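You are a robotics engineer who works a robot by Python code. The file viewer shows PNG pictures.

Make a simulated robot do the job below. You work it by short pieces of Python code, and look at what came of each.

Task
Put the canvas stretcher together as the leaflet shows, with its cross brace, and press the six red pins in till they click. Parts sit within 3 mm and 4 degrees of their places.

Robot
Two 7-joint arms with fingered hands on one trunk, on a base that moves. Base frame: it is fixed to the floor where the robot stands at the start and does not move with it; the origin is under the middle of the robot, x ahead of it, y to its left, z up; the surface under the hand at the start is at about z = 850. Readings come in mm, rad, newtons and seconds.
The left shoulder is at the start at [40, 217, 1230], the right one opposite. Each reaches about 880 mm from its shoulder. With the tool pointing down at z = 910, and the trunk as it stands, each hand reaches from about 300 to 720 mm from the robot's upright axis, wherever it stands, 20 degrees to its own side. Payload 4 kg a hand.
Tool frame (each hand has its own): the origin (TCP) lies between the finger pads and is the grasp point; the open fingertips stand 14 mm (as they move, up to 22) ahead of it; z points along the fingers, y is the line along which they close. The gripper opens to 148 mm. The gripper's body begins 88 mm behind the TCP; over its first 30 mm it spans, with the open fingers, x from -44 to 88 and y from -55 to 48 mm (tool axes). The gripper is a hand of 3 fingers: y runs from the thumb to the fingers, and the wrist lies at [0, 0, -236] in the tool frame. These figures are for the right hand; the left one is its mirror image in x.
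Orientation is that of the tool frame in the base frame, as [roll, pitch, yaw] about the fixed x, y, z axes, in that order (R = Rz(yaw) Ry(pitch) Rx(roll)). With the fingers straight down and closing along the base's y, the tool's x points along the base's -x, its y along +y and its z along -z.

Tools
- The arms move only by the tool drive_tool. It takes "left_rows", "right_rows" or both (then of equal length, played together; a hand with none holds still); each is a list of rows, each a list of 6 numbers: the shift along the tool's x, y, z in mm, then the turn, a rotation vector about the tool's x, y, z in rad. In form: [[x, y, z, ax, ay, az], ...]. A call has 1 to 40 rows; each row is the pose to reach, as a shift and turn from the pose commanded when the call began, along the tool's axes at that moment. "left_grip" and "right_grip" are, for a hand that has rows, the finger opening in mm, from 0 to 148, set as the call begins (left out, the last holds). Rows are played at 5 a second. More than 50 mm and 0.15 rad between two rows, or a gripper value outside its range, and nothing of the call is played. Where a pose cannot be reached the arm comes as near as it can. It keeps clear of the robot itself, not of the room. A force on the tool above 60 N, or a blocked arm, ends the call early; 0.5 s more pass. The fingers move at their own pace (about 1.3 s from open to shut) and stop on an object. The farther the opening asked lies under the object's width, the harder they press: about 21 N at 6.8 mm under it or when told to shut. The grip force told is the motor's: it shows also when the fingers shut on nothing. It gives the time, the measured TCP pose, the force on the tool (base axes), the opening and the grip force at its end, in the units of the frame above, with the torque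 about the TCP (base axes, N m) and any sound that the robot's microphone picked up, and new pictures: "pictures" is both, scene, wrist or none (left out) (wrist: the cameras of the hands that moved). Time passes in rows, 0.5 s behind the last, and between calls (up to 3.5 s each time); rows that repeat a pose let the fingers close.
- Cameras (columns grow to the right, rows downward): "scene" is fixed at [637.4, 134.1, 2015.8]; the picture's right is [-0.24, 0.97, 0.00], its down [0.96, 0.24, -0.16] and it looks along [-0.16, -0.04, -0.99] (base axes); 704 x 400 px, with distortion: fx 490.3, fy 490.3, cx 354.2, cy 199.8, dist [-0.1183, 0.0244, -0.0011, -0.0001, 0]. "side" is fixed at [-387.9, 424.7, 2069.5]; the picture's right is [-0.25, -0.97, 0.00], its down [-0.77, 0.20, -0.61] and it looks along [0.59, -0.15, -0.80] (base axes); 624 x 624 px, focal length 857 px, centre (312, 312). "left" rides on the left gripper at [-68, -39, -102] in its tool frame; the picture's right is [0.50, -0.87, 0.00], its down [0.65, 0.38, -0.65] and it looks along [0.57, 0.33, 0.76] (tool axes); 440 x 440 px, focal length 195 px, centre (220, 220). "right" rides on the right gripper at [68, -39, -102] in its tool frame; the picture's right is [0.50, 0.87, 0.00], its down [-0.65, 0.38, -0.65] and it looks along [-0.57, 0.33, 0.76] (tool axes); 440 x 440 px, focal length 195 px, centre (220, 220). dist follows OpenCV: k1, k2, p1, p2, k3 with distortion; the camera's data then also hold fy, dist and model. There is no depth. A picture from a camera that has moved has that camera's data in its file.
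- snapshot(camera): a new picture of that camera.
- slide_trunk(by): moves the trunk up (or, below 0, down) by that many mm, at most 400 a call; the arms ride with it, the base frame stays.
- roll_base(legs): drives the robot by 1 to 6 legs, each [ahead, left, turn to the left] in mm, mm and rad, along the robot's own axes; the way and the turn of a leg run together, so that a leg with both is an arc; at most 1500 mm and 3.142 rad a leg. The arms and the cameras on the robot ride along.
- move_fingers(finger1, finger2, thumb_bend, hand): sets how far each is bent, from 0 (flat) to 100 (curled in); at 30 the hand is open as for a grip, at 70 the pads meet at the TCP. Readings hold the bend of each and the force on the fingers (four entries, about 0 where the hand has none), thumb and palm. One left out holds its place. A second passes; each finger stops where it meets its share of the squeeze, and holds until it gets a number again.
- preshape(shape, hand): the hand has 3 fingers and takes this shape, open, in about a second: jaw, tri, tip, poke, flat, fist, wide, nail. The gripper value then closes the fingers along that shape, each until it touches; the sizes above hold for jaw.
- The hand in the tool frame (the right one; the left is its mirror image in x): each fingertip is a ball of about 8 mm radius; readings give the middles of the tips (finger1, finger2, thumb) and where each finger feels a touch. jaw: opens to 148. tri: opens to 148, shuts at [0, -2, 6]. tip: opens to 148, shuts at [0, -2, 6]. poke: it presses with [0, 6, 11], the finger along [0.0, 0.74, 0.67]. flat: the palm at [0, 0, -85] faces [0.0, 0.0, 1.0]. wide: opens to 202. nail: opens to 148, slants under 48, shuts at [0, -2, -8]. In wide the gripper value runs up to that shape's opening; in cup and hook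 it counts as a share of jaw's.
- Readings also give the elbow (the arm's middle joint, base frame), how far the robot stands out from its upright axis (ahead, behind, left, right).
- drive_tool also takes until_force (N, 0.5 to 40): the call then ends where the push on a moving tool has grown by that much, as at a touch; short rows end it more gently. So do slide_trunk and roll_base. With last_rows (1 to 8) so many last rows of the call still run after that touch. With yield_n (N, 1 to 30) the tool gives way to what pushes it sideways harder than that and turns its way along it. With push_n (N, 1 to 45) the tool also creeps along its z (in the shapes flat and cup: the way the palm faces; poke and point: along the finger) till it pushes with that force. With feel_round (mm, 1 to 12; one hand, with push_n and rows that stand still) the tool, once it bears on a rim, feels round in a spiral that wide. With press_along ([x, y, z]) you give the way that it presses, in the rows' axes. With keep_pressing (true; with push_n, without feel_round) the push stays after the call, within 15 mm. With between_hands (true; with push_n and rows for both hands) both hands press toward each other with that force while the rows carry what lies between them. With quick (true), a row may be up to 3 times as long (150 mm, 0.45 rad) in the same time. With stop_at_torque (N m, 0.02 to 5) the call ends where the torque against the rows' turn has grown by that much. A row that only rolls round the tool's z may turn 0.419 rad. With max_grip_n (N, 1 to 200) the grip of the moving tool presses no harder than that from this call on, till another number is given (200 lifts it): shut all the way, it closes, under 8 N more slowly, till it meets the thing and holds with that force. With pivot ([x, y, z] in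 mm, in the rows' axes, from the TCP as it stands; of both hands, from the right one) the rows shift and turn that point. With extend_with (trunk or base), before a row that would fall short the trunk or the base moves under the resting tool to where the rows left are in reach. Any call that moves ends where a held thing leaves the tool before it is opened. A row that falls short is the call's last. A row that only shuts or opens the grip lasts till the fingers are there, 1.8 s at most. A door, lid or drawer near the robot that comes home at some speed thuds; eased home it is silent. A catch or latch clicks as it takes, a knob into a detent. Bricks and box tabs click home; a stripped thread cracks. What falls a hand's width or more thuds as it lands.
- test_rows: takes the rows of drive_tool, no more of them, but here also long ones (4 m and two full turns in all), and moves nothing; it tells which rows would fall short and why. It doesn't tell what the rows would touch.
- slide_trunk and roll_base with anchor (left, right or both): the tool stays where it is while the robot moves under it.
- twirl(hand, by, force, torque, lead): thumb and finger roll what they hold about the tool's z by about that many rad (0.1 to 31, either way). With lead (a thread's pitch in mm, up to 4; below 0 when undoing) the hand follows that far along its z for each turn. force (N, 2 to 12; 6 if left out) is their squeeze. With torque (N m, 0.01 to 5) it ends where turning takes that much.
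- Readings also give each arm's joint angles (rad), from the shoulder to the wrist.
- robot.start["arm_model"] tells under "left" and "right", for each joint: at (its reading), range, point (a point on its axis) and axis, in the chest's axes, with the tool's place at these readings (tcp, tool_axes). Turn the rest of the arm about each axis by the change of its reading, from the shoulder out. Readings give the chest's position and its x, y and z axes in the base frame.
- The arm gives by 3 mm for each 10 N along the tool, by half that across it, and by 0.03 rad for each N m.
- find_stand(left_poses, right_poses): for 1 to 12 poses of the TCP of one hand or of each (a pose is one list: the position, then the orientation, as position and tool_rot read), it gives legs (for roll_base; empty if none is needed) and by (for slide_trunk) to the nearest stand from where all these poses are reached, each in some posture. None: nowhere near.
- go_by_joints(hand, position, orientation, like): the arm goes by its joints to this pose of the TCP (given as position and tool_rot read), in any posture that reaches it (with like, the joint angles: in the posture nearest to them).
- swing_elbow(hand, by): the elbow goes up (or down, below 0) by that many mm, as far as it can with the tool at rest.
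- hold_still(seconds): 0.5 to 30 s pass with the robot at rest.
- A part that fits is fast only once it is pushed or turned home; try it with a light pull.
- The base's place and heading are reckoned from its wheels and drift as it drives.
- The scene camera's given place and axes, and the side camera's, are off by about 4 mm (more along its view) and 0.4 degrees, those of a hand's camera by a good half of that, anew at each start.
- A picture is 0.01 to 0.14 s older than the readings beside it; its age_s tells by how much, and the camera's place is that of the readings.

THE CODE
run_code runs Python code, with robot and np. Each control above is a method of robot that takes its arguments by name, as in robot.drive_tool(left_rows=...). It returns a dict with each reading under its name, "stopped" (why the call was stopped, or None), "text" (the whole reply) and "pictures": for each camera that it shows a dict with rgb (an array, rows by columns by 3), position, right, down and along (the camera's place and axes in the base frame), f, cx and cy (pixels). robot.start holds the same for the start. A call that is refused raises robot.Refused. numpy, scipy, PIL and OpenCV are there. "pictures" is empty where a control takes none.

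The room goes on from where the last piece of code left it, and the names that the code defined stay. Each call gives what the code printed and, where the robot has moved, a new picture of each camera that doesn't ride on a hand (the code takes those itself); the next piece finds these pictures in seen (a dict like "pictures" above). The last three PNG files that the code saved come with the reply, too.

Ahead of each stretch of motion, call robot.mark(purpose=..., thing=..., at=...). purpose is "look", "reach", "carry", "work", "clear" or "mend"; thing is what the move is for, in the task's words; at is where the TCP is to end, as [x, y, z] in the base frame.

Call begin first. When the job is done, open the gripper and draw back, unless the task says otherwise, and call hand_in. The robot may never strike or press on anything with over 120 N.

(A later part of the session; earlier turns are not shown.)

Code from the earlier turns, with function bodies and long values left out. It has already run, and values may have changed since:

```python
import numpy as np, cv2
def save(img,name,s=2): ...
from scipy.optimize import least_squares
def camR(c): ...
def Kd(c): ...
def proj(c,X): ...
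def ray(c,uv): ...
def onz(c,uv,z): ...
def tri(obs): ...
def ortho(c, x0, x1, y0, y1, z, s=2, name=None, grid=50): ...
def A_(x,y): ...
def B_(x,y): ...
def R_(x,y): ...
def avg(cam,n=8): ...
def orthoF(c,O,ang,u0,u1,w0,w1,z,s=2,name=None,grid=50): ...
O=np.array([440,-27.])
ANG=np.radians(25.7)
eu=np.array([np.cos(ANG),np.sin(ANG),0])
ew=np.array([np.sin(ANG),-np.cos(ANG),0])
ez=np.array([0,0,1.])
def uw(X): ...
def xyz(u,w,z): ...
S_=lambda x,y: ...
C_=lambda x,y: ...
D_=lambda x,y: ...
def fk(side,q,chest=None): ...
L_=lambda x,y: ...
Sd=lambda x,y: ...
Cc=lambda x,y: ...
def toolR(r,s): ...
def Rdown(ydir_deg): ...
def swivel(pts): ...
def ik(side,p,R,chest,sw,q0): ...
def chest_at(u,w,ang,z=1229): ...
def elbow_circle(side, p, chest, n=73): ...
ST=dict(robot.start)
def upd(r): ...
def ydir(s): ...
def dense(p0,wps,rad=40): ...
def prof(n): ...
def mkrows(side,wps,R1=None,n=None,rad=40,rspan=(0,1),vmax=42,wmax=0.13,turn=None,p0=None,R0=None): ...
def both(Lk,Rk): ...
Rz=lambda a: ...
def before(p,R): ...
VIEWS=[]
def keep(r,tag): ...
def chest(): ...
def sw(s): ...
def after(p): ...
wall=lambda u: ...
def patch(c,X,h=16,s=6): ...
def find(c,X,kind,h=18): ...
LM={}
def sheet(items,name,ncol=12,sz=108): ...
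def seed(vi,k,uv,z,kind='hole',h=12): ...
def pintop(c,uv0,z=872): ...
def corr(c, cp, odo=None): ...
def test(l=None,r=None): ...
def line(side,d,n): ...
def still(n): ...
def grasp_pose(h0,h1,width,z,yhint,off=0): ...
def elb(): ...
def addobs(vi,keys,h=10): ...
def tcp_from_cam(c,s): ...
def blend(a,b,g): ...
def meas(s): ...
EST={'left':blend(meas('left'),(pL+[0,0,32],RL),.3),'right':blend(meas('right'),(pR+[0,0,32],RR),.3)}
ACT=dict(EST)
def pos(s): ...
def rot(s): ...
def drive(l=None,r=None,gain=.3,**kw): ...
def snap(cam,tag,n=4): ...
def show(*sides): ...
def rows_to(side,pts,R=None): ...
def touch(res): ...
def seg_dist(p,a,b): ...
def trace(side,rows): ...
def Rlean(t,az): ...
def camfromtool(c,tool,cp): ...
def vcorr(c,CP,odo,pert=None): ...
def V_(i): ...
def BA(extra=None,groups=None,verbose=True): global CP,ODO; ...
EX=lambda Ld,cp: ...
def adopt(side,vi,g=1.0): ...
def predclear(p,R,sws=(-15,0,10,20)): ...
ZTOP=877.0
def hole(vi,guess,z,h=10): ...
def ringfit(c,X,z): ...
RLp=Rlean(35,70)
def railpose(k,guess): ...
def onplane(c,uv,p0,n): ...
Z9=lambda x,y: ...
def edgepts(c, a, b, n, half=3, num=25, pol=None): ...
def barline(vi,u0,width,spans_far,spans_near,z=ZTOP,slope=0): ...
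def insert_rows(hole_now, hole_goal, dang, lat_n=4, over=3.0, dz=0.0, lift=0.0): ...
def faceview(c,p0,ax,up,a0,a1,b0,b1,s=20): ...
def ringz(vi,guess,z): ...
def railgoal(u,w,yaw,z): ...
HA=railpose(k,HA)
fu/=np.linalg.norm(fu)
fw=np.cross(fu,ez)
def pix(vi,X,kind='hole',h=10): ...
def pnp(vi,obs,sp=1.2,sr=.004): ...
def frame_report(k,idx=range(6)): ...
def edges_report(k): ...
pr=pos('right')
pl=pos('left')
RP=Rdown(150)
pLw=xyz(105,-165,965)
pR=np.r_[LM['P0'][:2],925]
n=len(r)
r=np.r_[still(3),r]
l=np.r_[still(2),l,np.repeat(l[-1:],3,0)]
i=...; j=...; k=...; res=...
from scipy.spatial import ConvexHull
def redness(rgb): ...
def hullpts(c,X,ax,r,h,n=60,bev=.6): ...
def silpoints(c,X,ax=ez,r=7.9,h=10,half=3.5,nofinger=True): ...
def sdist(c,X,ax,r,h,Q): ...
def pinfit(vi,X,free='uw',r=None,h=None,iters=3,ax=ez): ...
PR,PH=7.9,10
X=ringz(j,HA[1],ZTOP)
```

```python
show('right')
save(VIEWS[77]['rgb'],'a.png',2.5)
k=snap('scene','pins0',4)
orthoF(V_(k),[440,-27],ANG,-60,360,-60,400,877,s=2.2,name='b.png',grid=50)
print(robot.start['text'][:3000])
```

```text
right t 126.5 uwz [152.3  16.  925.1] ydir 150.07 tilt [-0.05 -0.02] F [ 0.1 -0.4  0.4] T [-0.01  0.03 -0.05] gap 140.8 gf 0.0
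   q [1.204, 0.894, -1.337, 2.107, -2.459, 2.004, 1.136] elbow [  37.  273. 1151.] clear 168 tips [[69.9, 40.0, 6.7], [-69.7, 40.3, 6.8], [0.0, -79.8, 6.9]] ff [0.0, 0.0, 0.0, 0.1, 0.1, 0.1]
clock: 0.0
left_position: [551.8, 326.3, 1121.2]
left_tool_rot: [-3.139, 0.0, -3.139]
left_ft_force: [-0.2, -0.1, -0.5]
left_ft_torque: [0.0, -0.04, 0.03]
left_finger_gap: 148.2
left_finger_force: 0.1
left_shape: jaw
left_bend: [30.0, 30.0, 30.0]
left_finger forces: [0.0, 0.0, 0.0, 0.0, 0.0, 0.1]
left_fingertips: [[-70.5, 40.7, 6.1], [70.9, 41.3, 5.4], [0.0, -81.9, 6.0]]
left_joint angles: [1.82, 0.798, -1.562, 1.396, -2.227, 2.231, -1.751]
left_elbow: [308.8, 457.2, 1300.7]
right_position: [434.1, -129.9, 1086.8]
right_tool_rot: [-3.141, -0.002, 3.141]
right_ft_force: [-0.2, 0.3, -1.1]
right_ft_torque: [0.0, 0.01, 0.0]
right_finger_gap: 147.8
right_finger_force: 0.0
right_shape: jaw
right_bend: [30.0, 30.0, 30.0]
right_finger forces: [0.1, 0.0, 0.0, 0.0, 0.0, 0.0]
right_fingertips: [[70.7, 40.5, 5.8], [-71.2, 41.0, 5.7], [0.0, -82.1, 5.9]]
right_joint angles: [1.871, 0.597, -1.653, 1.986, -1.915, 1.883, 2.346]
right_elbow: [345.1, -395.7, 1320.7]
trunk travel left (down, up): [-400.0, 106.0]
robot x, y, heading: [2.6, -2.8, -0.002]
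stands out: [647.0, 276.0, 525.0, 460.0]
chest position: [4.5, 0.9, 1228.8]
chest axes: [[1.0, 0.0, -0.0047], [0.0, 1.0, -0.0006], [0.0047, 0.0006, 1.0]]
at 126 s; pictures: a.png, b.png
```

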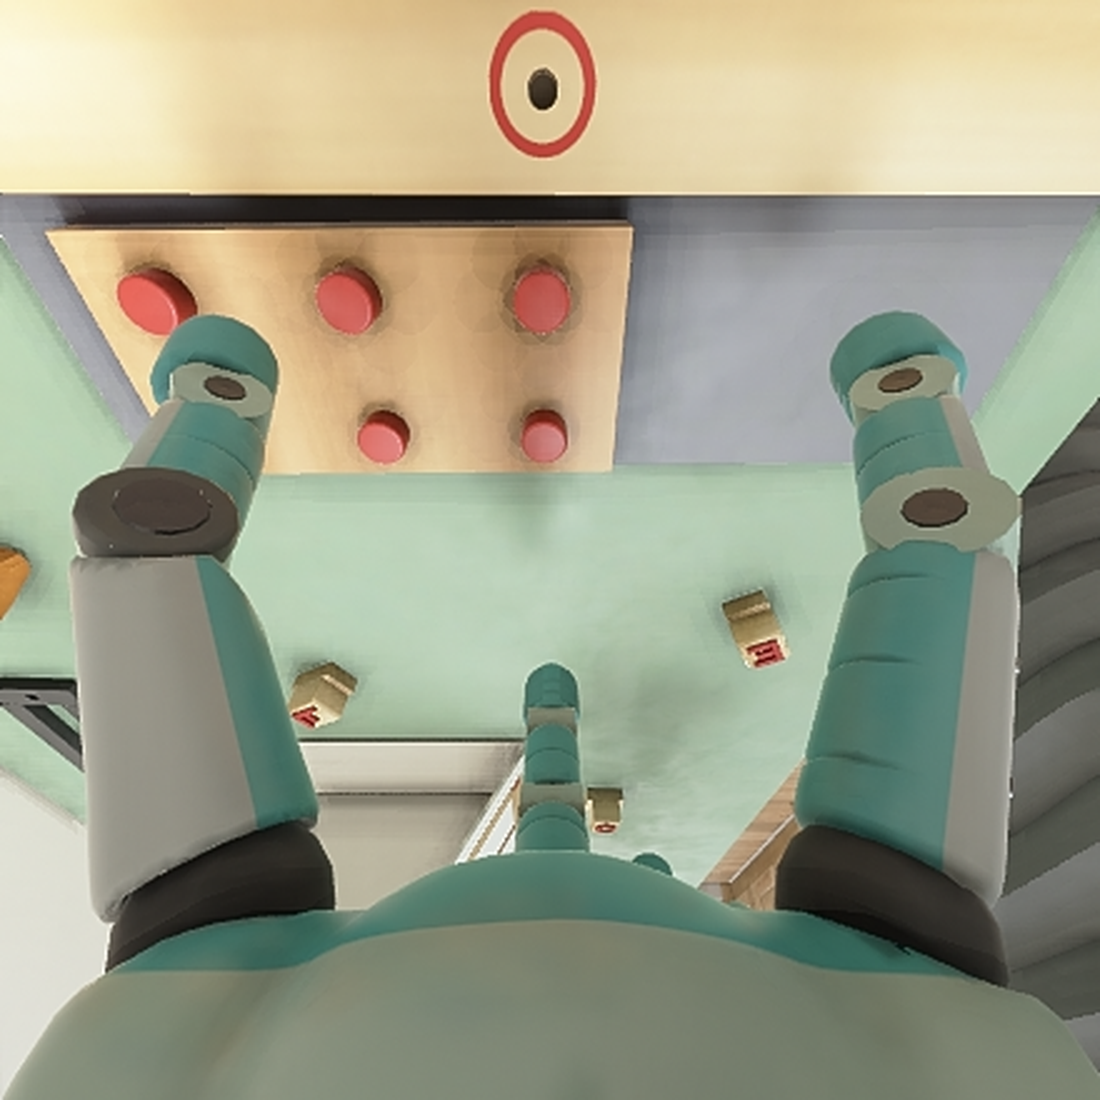

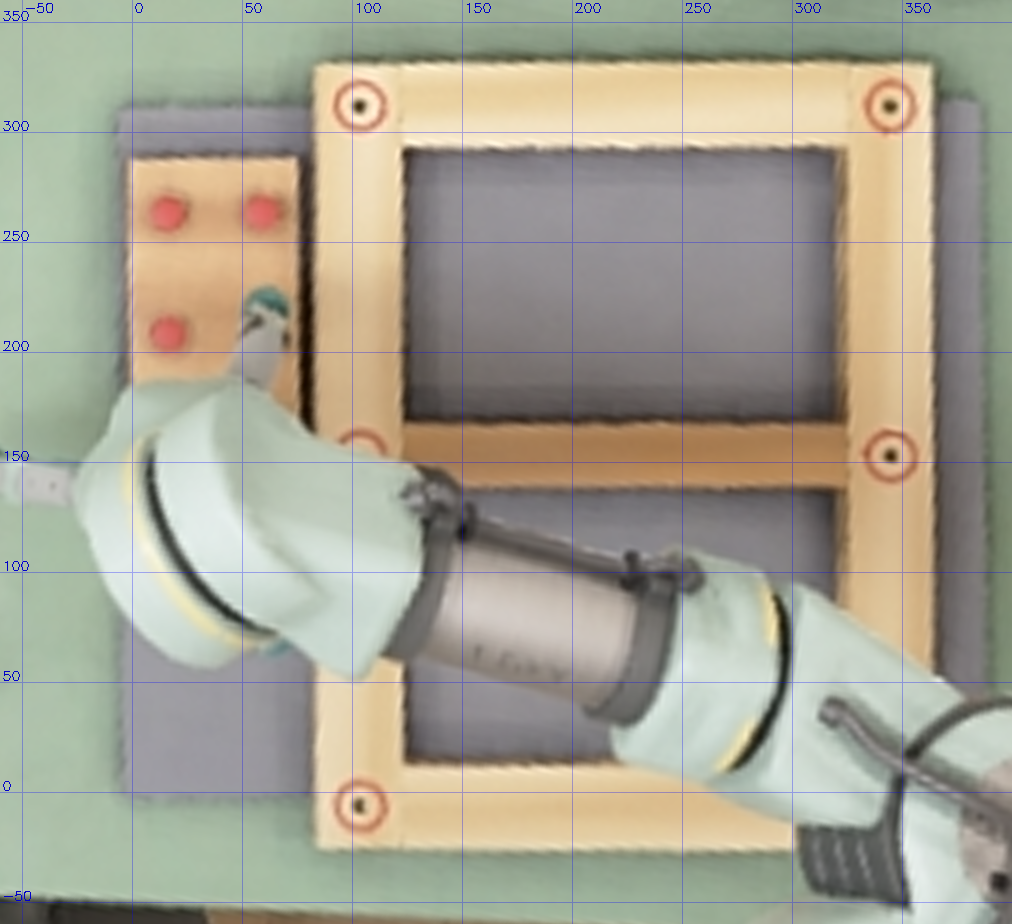

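```python
PR=7.7
j=77
def pinpix(vi,X):
    r=pinfit(vi,X)
    return None if r is None else proj(V_(vi),r[0])[0]
H1=xyz(152.7,103.6,877)
obs=[(LM[k],pinpix(j,LM[k]),.3) for k in ['P0','P1','P2','P3']]+[(H1,pix(j,H1,'ring'),.4)]
pnp(j,obs); adopt('right',j); show('right')
for k in ['P0','P1','P2','P3']:
    r=pinfit(j,LM[k]); print(k,uw(r[0]).round(2),uw(LM[k]).round(2),round(r[3],2),r[4])
RP=Rdown(150)
tgt=LM['P0'].copy(); tgt[2]=897
tgt=tgt+RP@np.array([0,2,0])*0.5
robot.mark(purpose='reach',thing='red pin 1',at=[float(x) for x in tgt[:2]]+[880.])
rows=mkrows('right',[tgt],R1=RP,n=7)
res=drive(r=rows,right_grip=26); show('right'); touch(res)
j=snap('right','over P0',4); print(j); save(VIEWS[j]['rgb'],'a.png',2.5)
```

```text
pnp 77 [-1.43 -0.08  0.86] [0.06 0.02 0.14] [[-0.5, 0.2], [0.0, -0.4], [0.1, 0.3], [0.3, 0.3], [0.2, -0.3]]
right t 126.5 uwz [150.9  15.9 926. ] ydir 150.21 tilt [-0.05 -0.08] F [ 0.1 -0.4  0.4] T [-0.01  0.03 -0.05] gap 140.8 gf 0.0
   q [1.204, 0.894, -1.337, 2.107, -2.459, 2.004, 1.136] elbow [  37.  273. 1151.] clear 168 tips [[69.9, 40.0, 6.7], [-69.7, 40.3, 6.8], [0.0, -79.8, 6.9]] ff [0.0, 0.0, 0.0, 0.1, 0.1, 0.1]
P0 [152.68  16.58 880.55] [153.14  16.4  880.55] 0.25 48
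P1 [153.2   59.11 880.56] [153.19  59.39 880.56] 0.43 48
P2 [207.94  16.   880.56] [207.92  15.74 880.56] 0.19 48
P3 [208.32  59.06 880.56] [208.16  58.89 880.56] 0.29 48
   right meas-pred [ 0.9 -0.4 -0.8] [0.01 0.22 0.14] 
   ["right joints allow a turn about the tool's z of: [2.094, -4.538]"]
right t 128.5 uwz [152.6  15.8 896.7] ydir 150.04 tilt [-0.06 -0.03] F [-0.4 -0.6  0.9] T [-0.   -0.01  0.01] gap 40.6 gf 0.1
   q [1.143, 0.883, -1.351, 2.072, -2.494, 1.944, 1.143] elbow [  33.  270. 1134.] clear 171 tips [[18.8, 11.3, -7.6], [-19.4, 10.4, -8.0], [0.3, -27.1, -7.7]] ff [0.0, 0.0, 0.0, 0.0, 0.0, 0.0]
[]
80
at 129 s; pictures: scene, side, a.png
```

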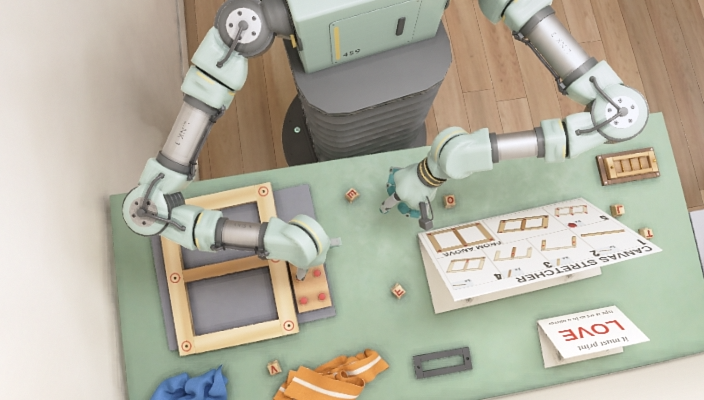

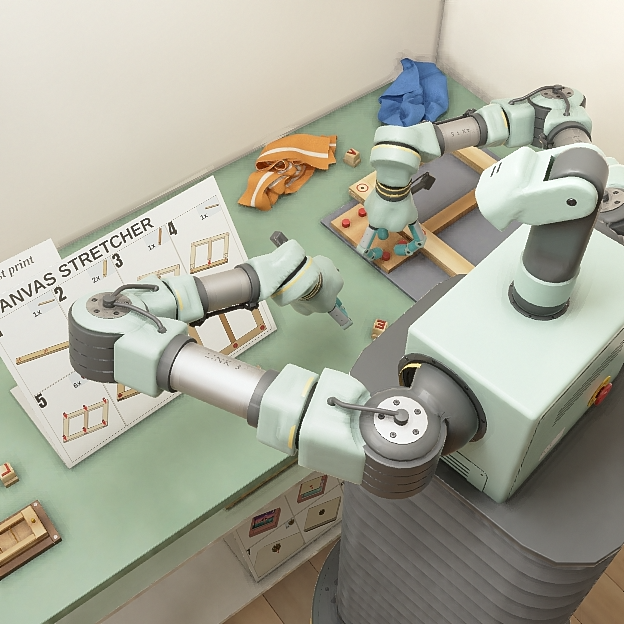

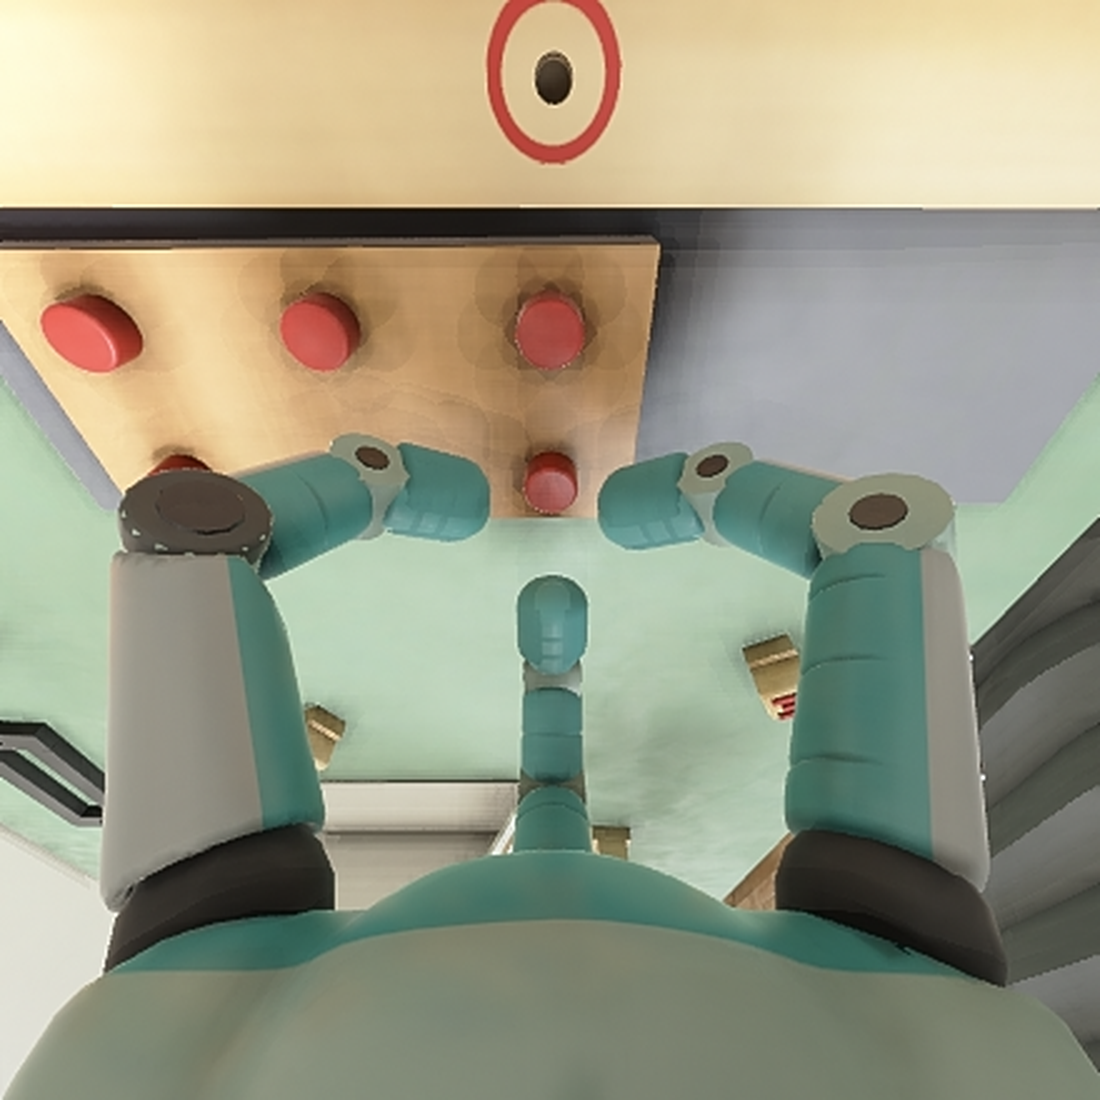

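```python
r=robot.snapshot(camera='right'); print(r['text'])
for k in ['P0','P1','P3','P5']:
    r=pinfit(j,LM[k]); print(k,uw(r[0]).round(2),uw(LM[k]).round(2),round(r[3],2),r[4])
print(uw(ringz(j,H1,877)))
im=VIEWS[j]['rgb']
save(im[150:300,140:300],'a.png',7)
```

```text
taken
P0 [151.94  16.78 880.55] [153.14  16.4  880.55] 0.4 48
P1 [152.24  59.47 880.56] [153.19  59.39 880.56] 0.51 48
P3 [207.48  59.29 880.56] [208.16  58.89 880.56] 0.2 48
P5 [262.72  58.75 880.56] [263.26  58.29 880.56] 0.24 48
[151.84 103.36 876.72]
at 129 s; pictures: a.png
```

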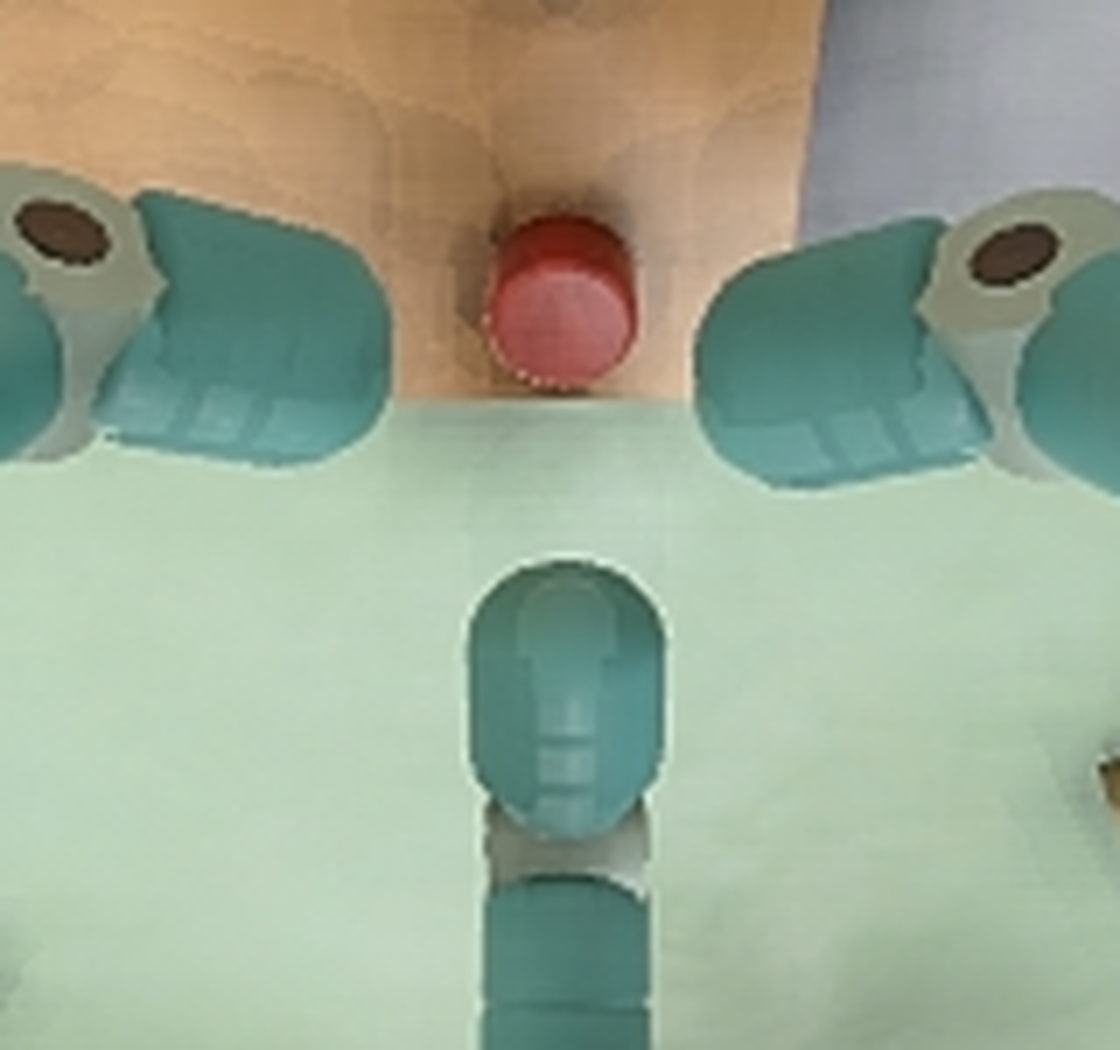

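```python
def intool(X,side='right'):
    p,R=ACT[side]; return R.T@(np.array(X)-p)
Pn=pinfit(j,LM['P0'])[0]; Pn=Pn+eu*0.2
print(intool(Pn).round(2))
g=Pn+RP@np.array([0,2.0,0]); 
zs=[893,887,881,877,875,874,873,872,871,870,869,868]
rows=rows_to('right',[np.r_[g[:2],z] for z in zs],RP)
res=drive(r=rows,right_grip=19,until_force=2.0); show('right'); touch(res)
j=snap('right','on P0',4); print(j); save(VIEWS[j]['rgb'][130:300,130:310],'a.png',6)
```

```text
[ 1.07 -0.15 16.2 ]
   right meas-pred [ 1.1 -1.1  2.1] [-0.01 -0.18  0.07] RESET
   ["right joints allow a turn about the tool's z of: [2.094, -4.712]", "stopped in row 12 (right hand): the force on the tool changed by as much as was asked; the commanded pose now lies on the row's line, as far along as the tool got"]
right t 131.7 uwz [151.5  14.7 870.1] ydir 150.07 tilt [0.16 0.09] F [0.1 0.6 0.5] T [ 0.01 -0.03 -0.03] gap 19.4 gf 0.1
   q [1.087, 0.874, -1.365, 2.053, -2.534, 1.894, 1.162] elbow [  29.  271. 1122.] clear 170 tips [[15.6, 9.8, -8.4], [-15.5, 9.0, -7.3], [0.2, -18.4, -8.0]] ff [0.5, 0.0, 0.0, 0.0, 0.0, 0.0]
['right_touch: [[14.9, 8.5, 0.0], -, -]']
81
at 132 s; pictures: scene, side, a.png
```

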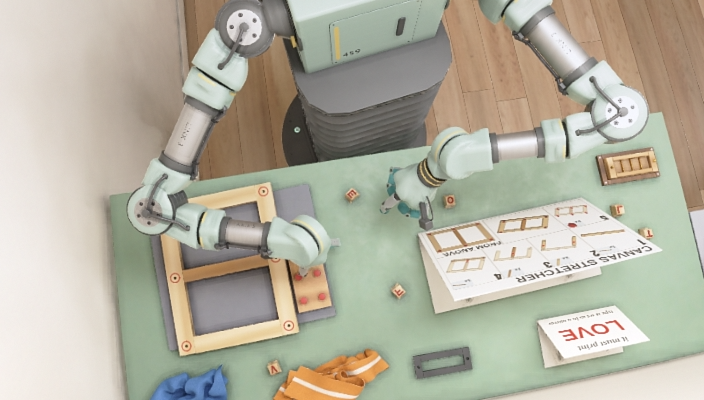

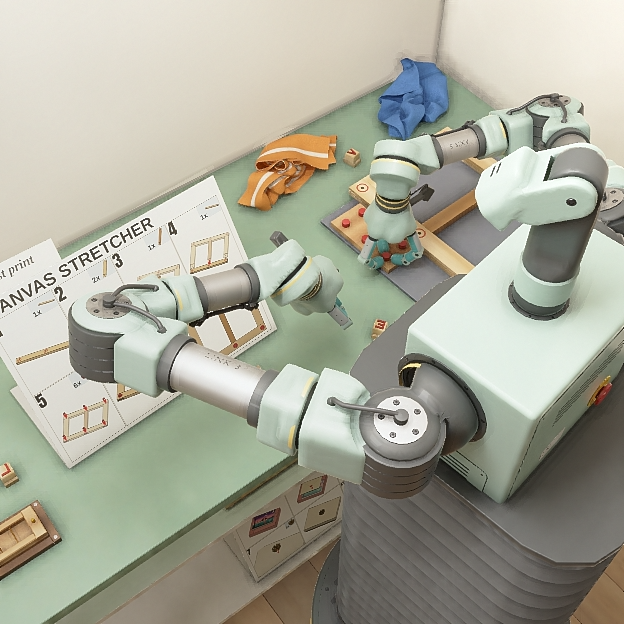

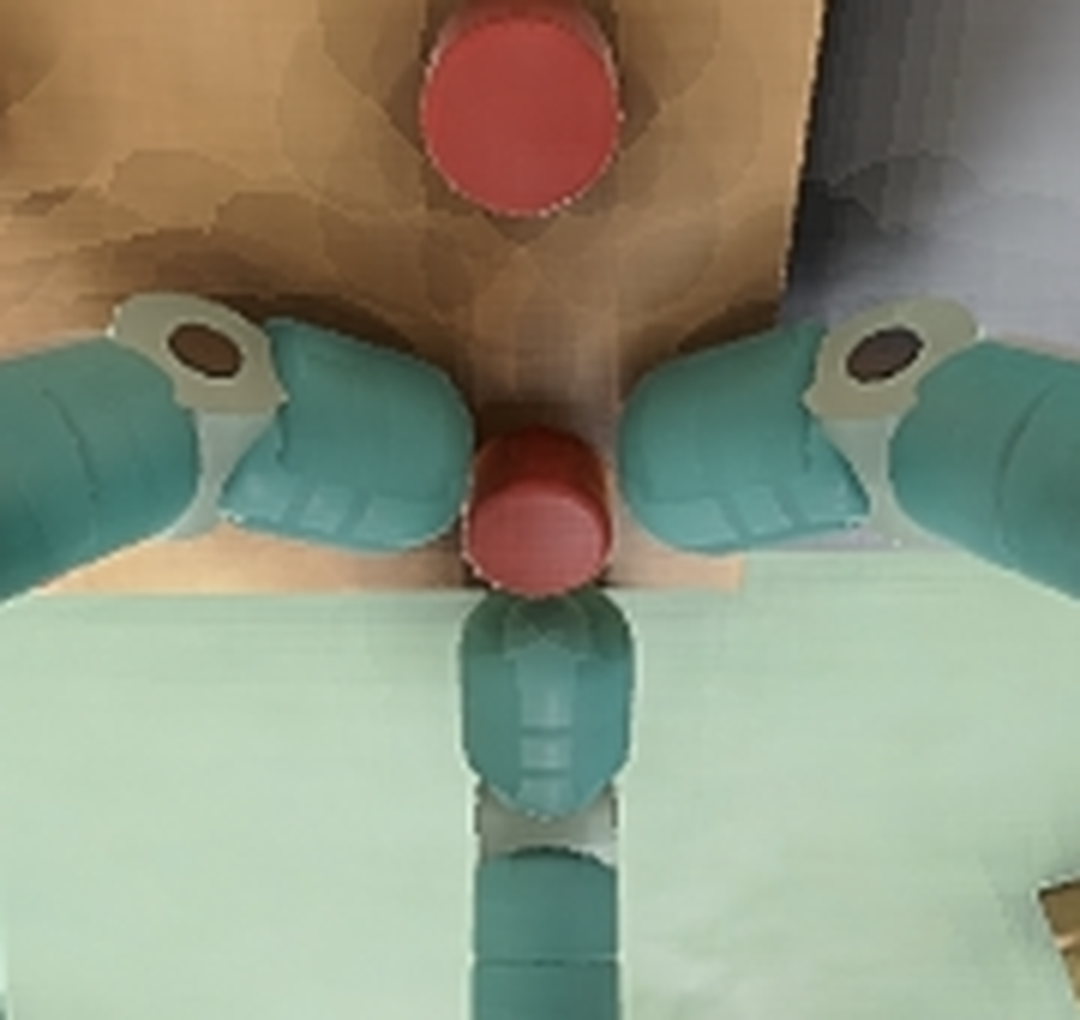

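```python
obs=[]
for k in ['P1','P3','P5']:
    q=pinpix(j,LM[k]); 
    if q is not None: obs.append((LM[k],q,.3))
q=pinpix(j,LM['P0']); obs.append((LM['P0'],q,.4))
pnp(j,obs); adopt('right',j); show('right')
r=pinfit(j,LM['P0']); print(uw(r[0]).round(2),r[3:],intool(r[0]).round(2))
r=pinfit(j,LM['P1'],'uwrh'); print(uw(r[0]).round(2),r[1:])
save(VIEWS[j]['rgb'],'a.png',2.5)
```

```text
pnp 81 [ 0.85 -0.47 -0.59] [ 0.06 -0.28 -0.2 ] [[0.7, -0.0], [0.0, -0.1], [-0.0, 0.2], [-1.6, -0.4]]
right t 131.7 uwz [152.4  14.2 869.5] ydir 149.86 tilt [0.43 0.16] F [0.1 0.6 0.5] T [ 0.01 -0.03 -0.03] gap 19.4 gf 0.1
   q [1.087, 0.874, -1.365, 2.053, -2.534, 1.894, 1.162] elbow [  29.  271. 1122.] clear 170 tips [[15.6, 9.8, -8.4], [-15.5, 9.0, -7.3], [0.2, -18.4, -8.0]] ff [0.5, 0.0, 0.0, 0.0, 0.0, 0.0]
[152.16  16.03 880.55] (np.float64(0.33606353893094626), 26) [  1.69  -0.82 -11.01]
[153.54  59.17 880.56] (np.float64(7.481699077644623), np.float64(11.65031775822116), np.float64(0.4374311326386488), 48)
at 132 s; pictures: a.png
```

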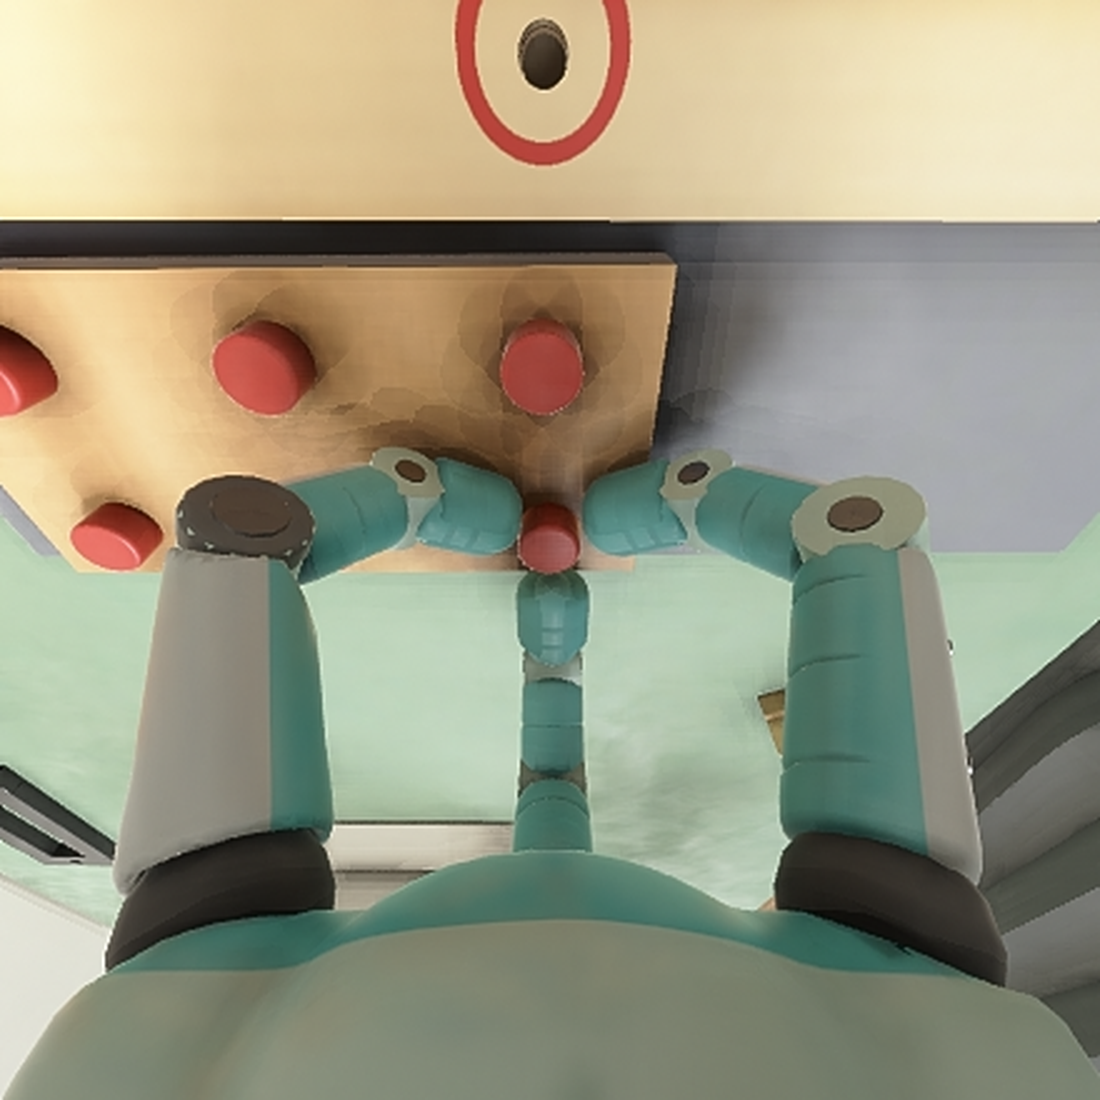

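```python
rows=np.array([[1.2,-0.5,0,0,0,0]]*5)
res=drive(r=rows,right_grip=0,max_grip_n=6,push_n=3); show('right'); touch(res)
j=snap('right','grip P0',4); print(j); save(VIEWS[j]['rgb'][130:300,130:310],'a.png',6)
r=pinfit(j,LM['P0']); print(uw(r[0]).round(2),r[3:],intool(r[0]).round(2))
```

```text
right meas-pred [-0.8  0.7 -0.1] [-0.01  0.27  0.21] RESET
   ["right joints allow a turn about the tool's z of: [2.094, -4.712]"]
right t 132.9 uwz [151.3  16.2 870.1] ydir 150.07 tilt [0.18 0.05] F [-0.9 -0.3  2.3] T [-0.03 -0.01  0.  ] gap 12.8 gf 6.1
   q [1.086, 0.876, -1.363, 2.051, -2.534, 1.89, 1.161] elbow [  32.  272. 1119.] clear 169 tips [[10.7, 6.6, -8.8], [-11.8, 7.2, -9.1], [-0.3, -14.1, -8.9]] ff [6.5, 5.3, 0.0, 0.0, 5.0, 0.0]
['right_touch: [[8.4, 5.0, -6.0], [-7.9, 4.0, -8.6], [-1.5, -8.9, -7.9]]']
82
[150.73  16.3  880.55] (np.float64(0.2922481560239246), 11) [  0.38   0.35 -10.43]
at 133 s; pictures: scene, side, a.png
```

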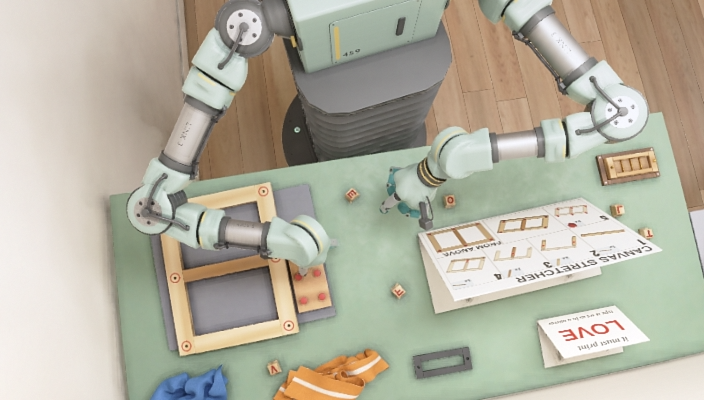

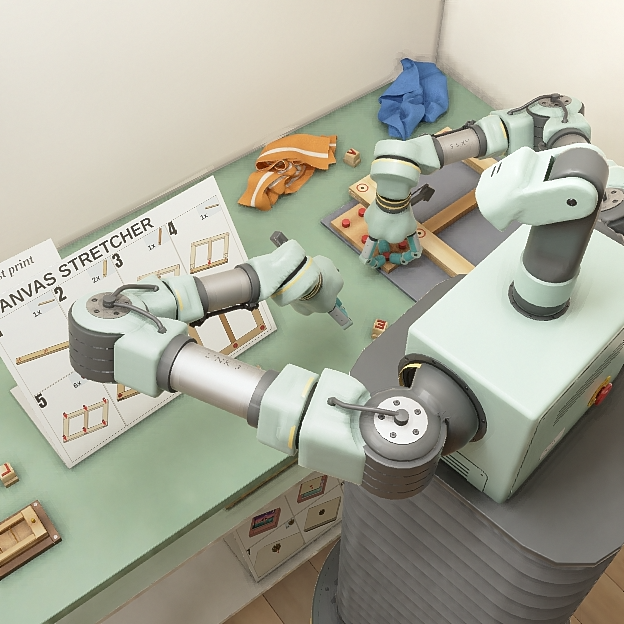

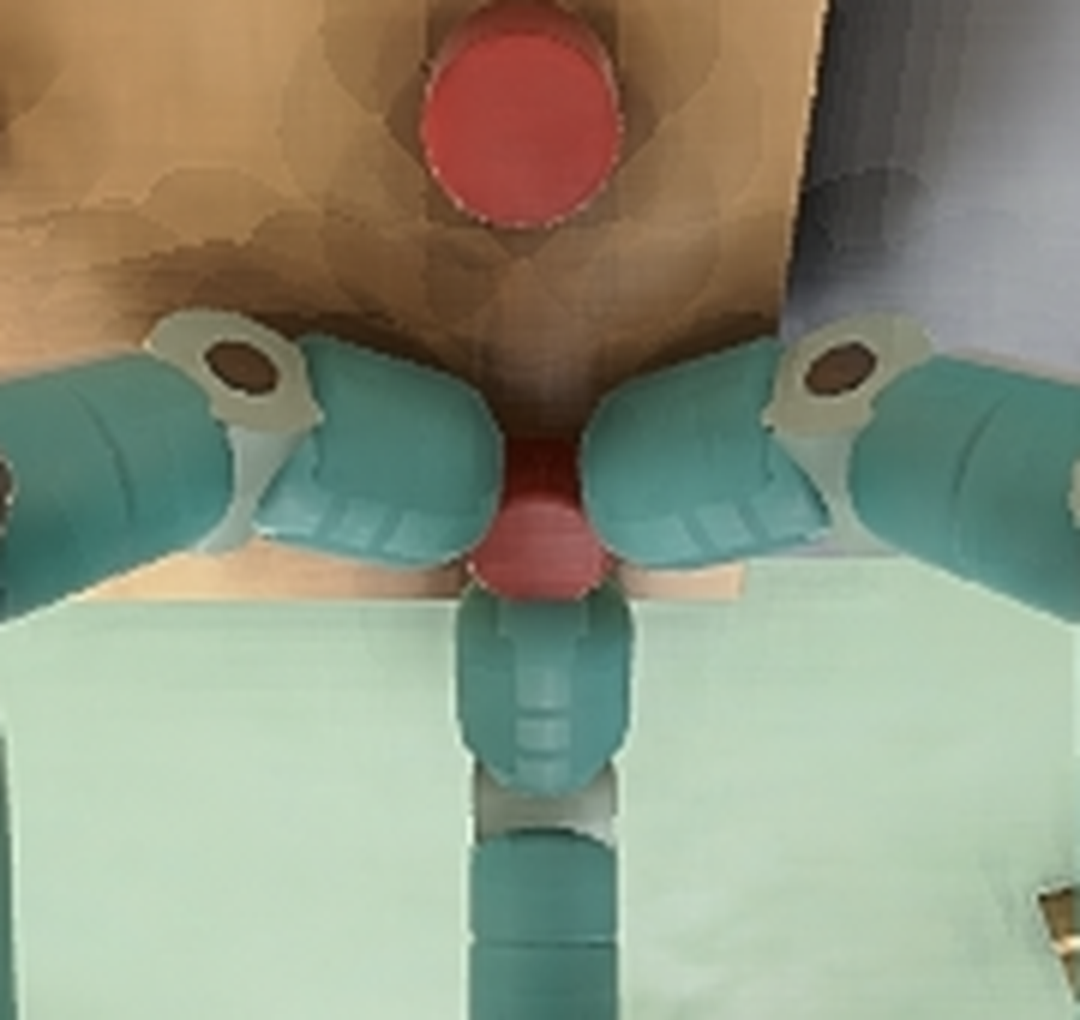

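```python
robot.mark(purpose='carry',thing='red pin 1',at=[float(x) for x in H1[:2]]+[885.])
p=pos('right')
rows=rows_to('right',[p+ez*z for z in [3,8,15,23,30,34]],RP)
res=drive(r=rows); show('right'); touch(res)
j=snap('right','lift P0',4); print(j); save(VIEWS[j]['rgb'][130:300,130:310],'a.png',6)
jl=snap('left','lift P0',4); save(VIEWS[jl]['rgb'],'b.png',2.5)
js=snap('side','lift P0',4); q=proj(V_(js),pos('right'))[0].astype(int); save(VIEWS[js]['rgb'][q[1]-50:q[1]+50,q[0]-50:q[0]+50],'c.png',8)
```

```text
right meas-pred [ 0.9  0.6 -2.5] [ 0.05 -0.21  0.09] 
   ["right joints allow a turn about the tool's z of: [2.094, -4.538]"]
right t 134.6 uwz [151.7  16.4 902.7] ydir 150.03 tilt [0.06 0.01] F [ 0.1 -0.3  0.1] T [0.   0.01 0.03] gap 12.8 gf 6.2
   q [1.154, 0.892, -1.349, 2.086, -2.494, 1.955, 1.147] elbow [  35.  271. 1141.] clear 170 tips [[11.9, 7.2, -8.4], [-11.8, 7.2, -9.1], [-0.3, -14.1, -8.9]] ff [4.7, 4.6, 0.0, 0.0, 4.6, 0.0]
['right_touch: [[6.1, 4.5, -7.8], [-7.0, 3.9, -9.3], [-1.0, -7.9, -7.9]]']
83
at 135 s; pictures: scene, side, a.png, b.png, c.png
```

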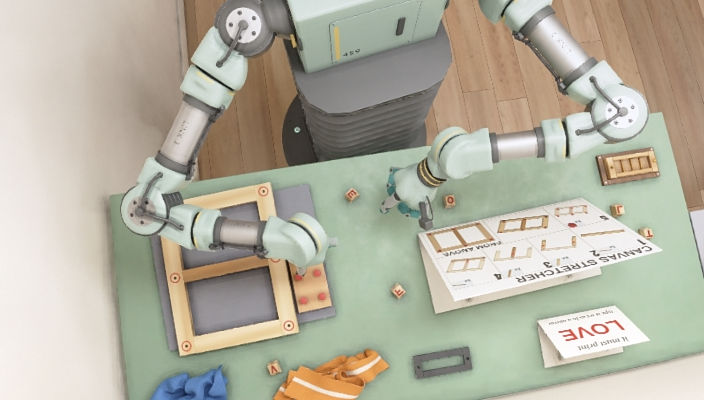

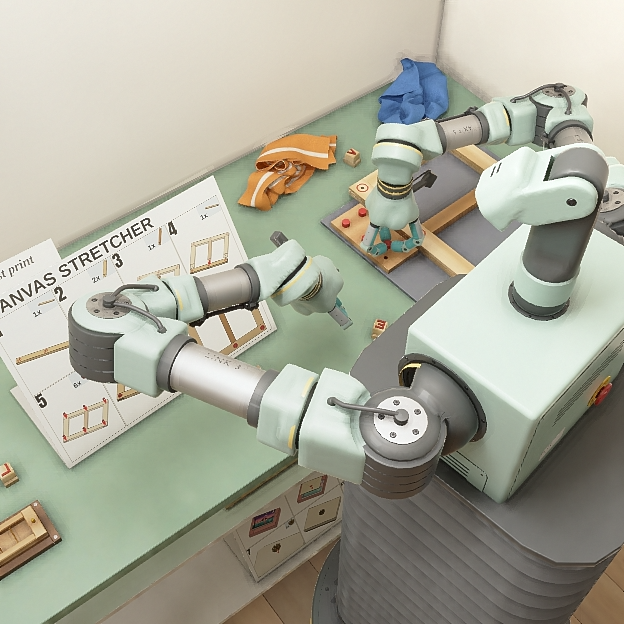

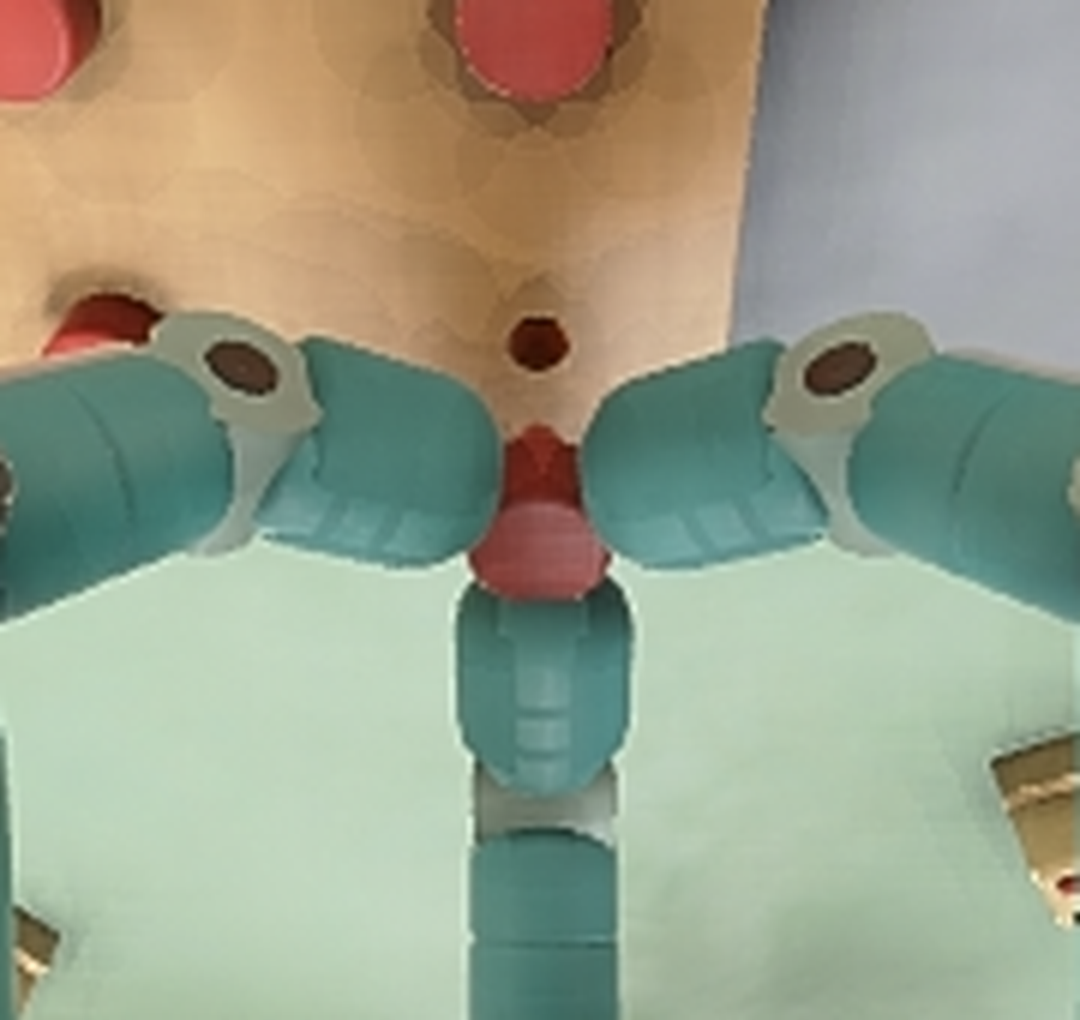

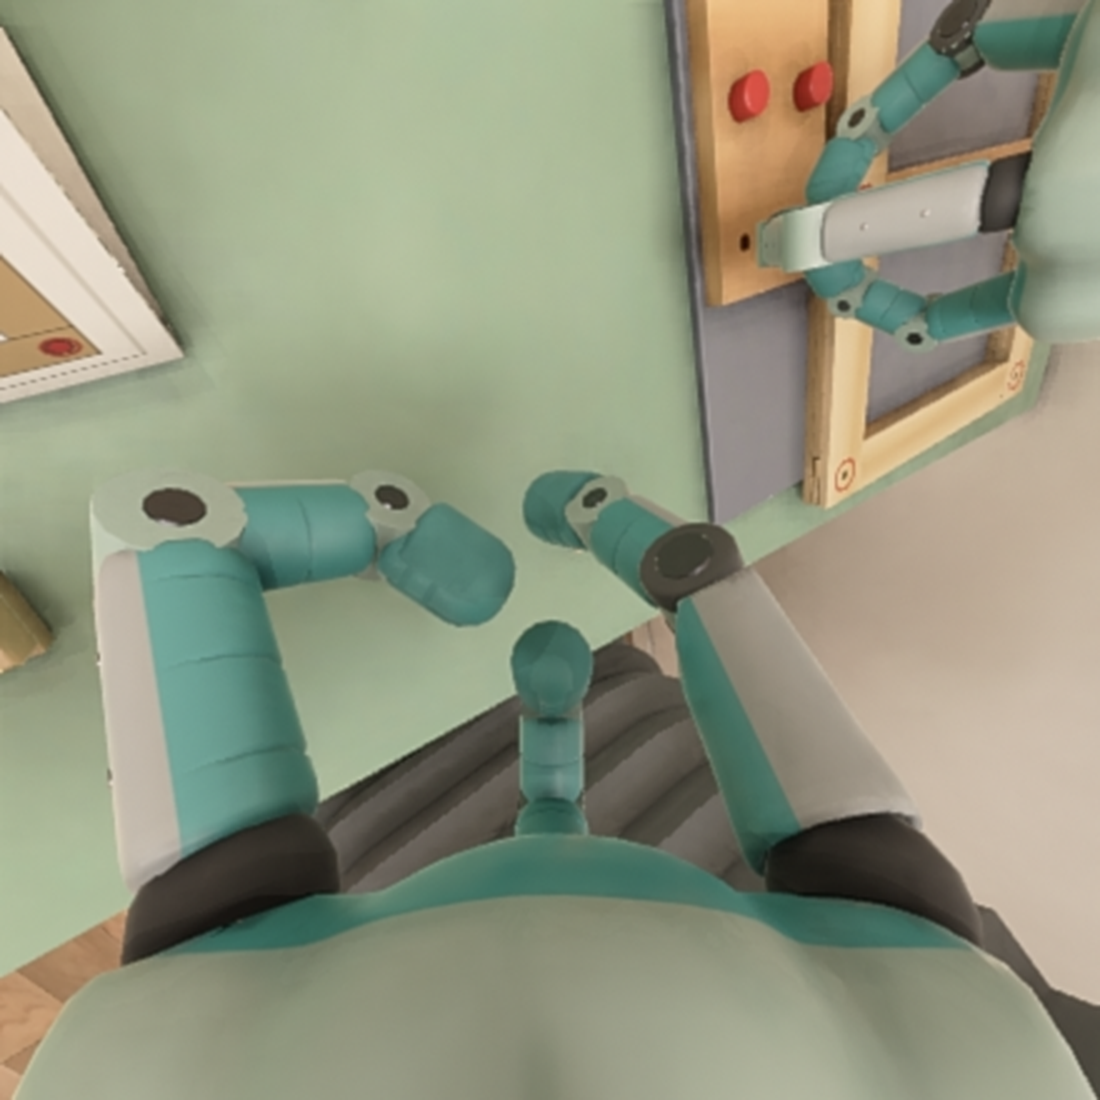

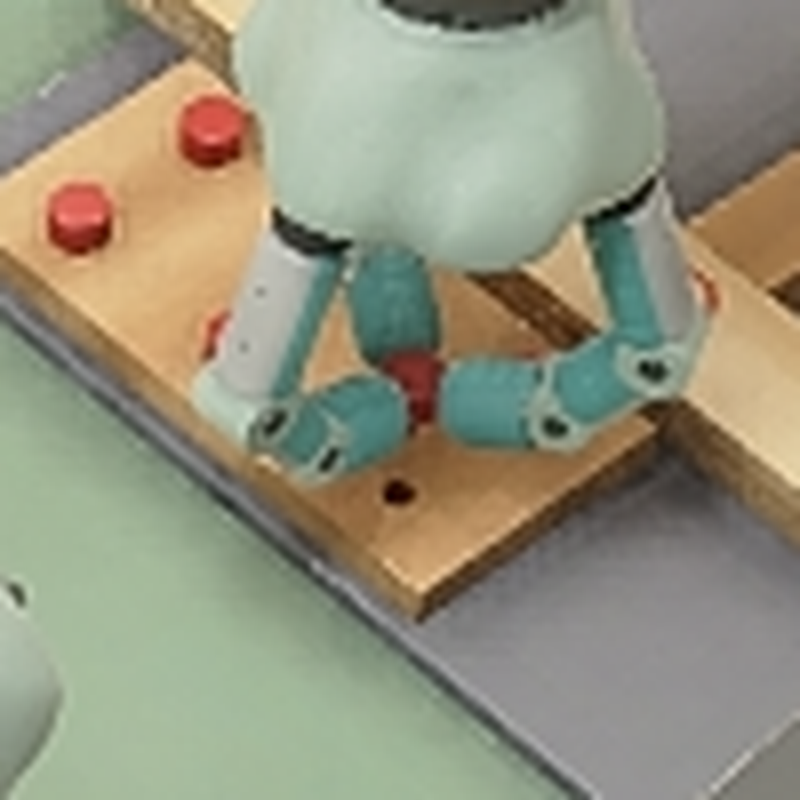

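```python
j=snap('right','lift P0 b',10)
save(VIEWS[j]['rgb'][175:240,190:250],'a.png',16)
c=V_(j); im=c['rgb'].astype(int)
for y in range(196,234): print(y,im[y,219],im[y,220])
```

```text
196 [147 115  84] [149 117  88]
197 [146 114  84] [149 117  87]
198 [147 114  84] [147 115  85]
199 [148 111  82] [152 117  89]
200 [137  88  63] [153 107  82]
201 [111  46  27] [112  50  31]
202 [117  44  28] [120  48  32]
203 [114  38  25] [116  39  26]
204 [117  41  29] [118  41  29]
205 [118  42  31] [118  41  30]
206 [119  44  33] [120  44  32]
207 [106  32  21] [120  45  34]
208 [107  34  23] [122  49  38]
209 [108  37  26] [102  31  21]
210 [101  31  21] [103  33  23]
211 [101  31  22] [102  34  25]
212 [106  39  31] [104  38  30]
213 [118  56  51] [114  54  48]
214 [144  89  85] [146  90  87]
215 [140  86  82] [140  87  84]
216 [135  80  76] [137  82  78]
217 [137  80  76] [138  82  78]
218 [134  76  72] [139  81  78]
219 [141  82  78] [144  86  83]
220 [142  82  78] [144  86  82]
221 [139  79  75] [141  83  79]
222 [140  80  76] [142  82  78]
223 [137  76  72] [139  79  75]
224 [139  77  73] [142  82  77]
225 [138  77  72] [144  82  78]
226 [137  75  71] [140  78  74]
227 [126  66  62] [130  71  66]
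228 [118  66  62] [123  71  66]
229 [97 69 64] [97 68 63]
230 [67 72 65] [68 72 65]
231 [57 84 76] [58 84 76]
232 [57 91 83] [58 92 84]
233 [61 98 89] [61 99 90]
at 135 s; pictures: a.png
```

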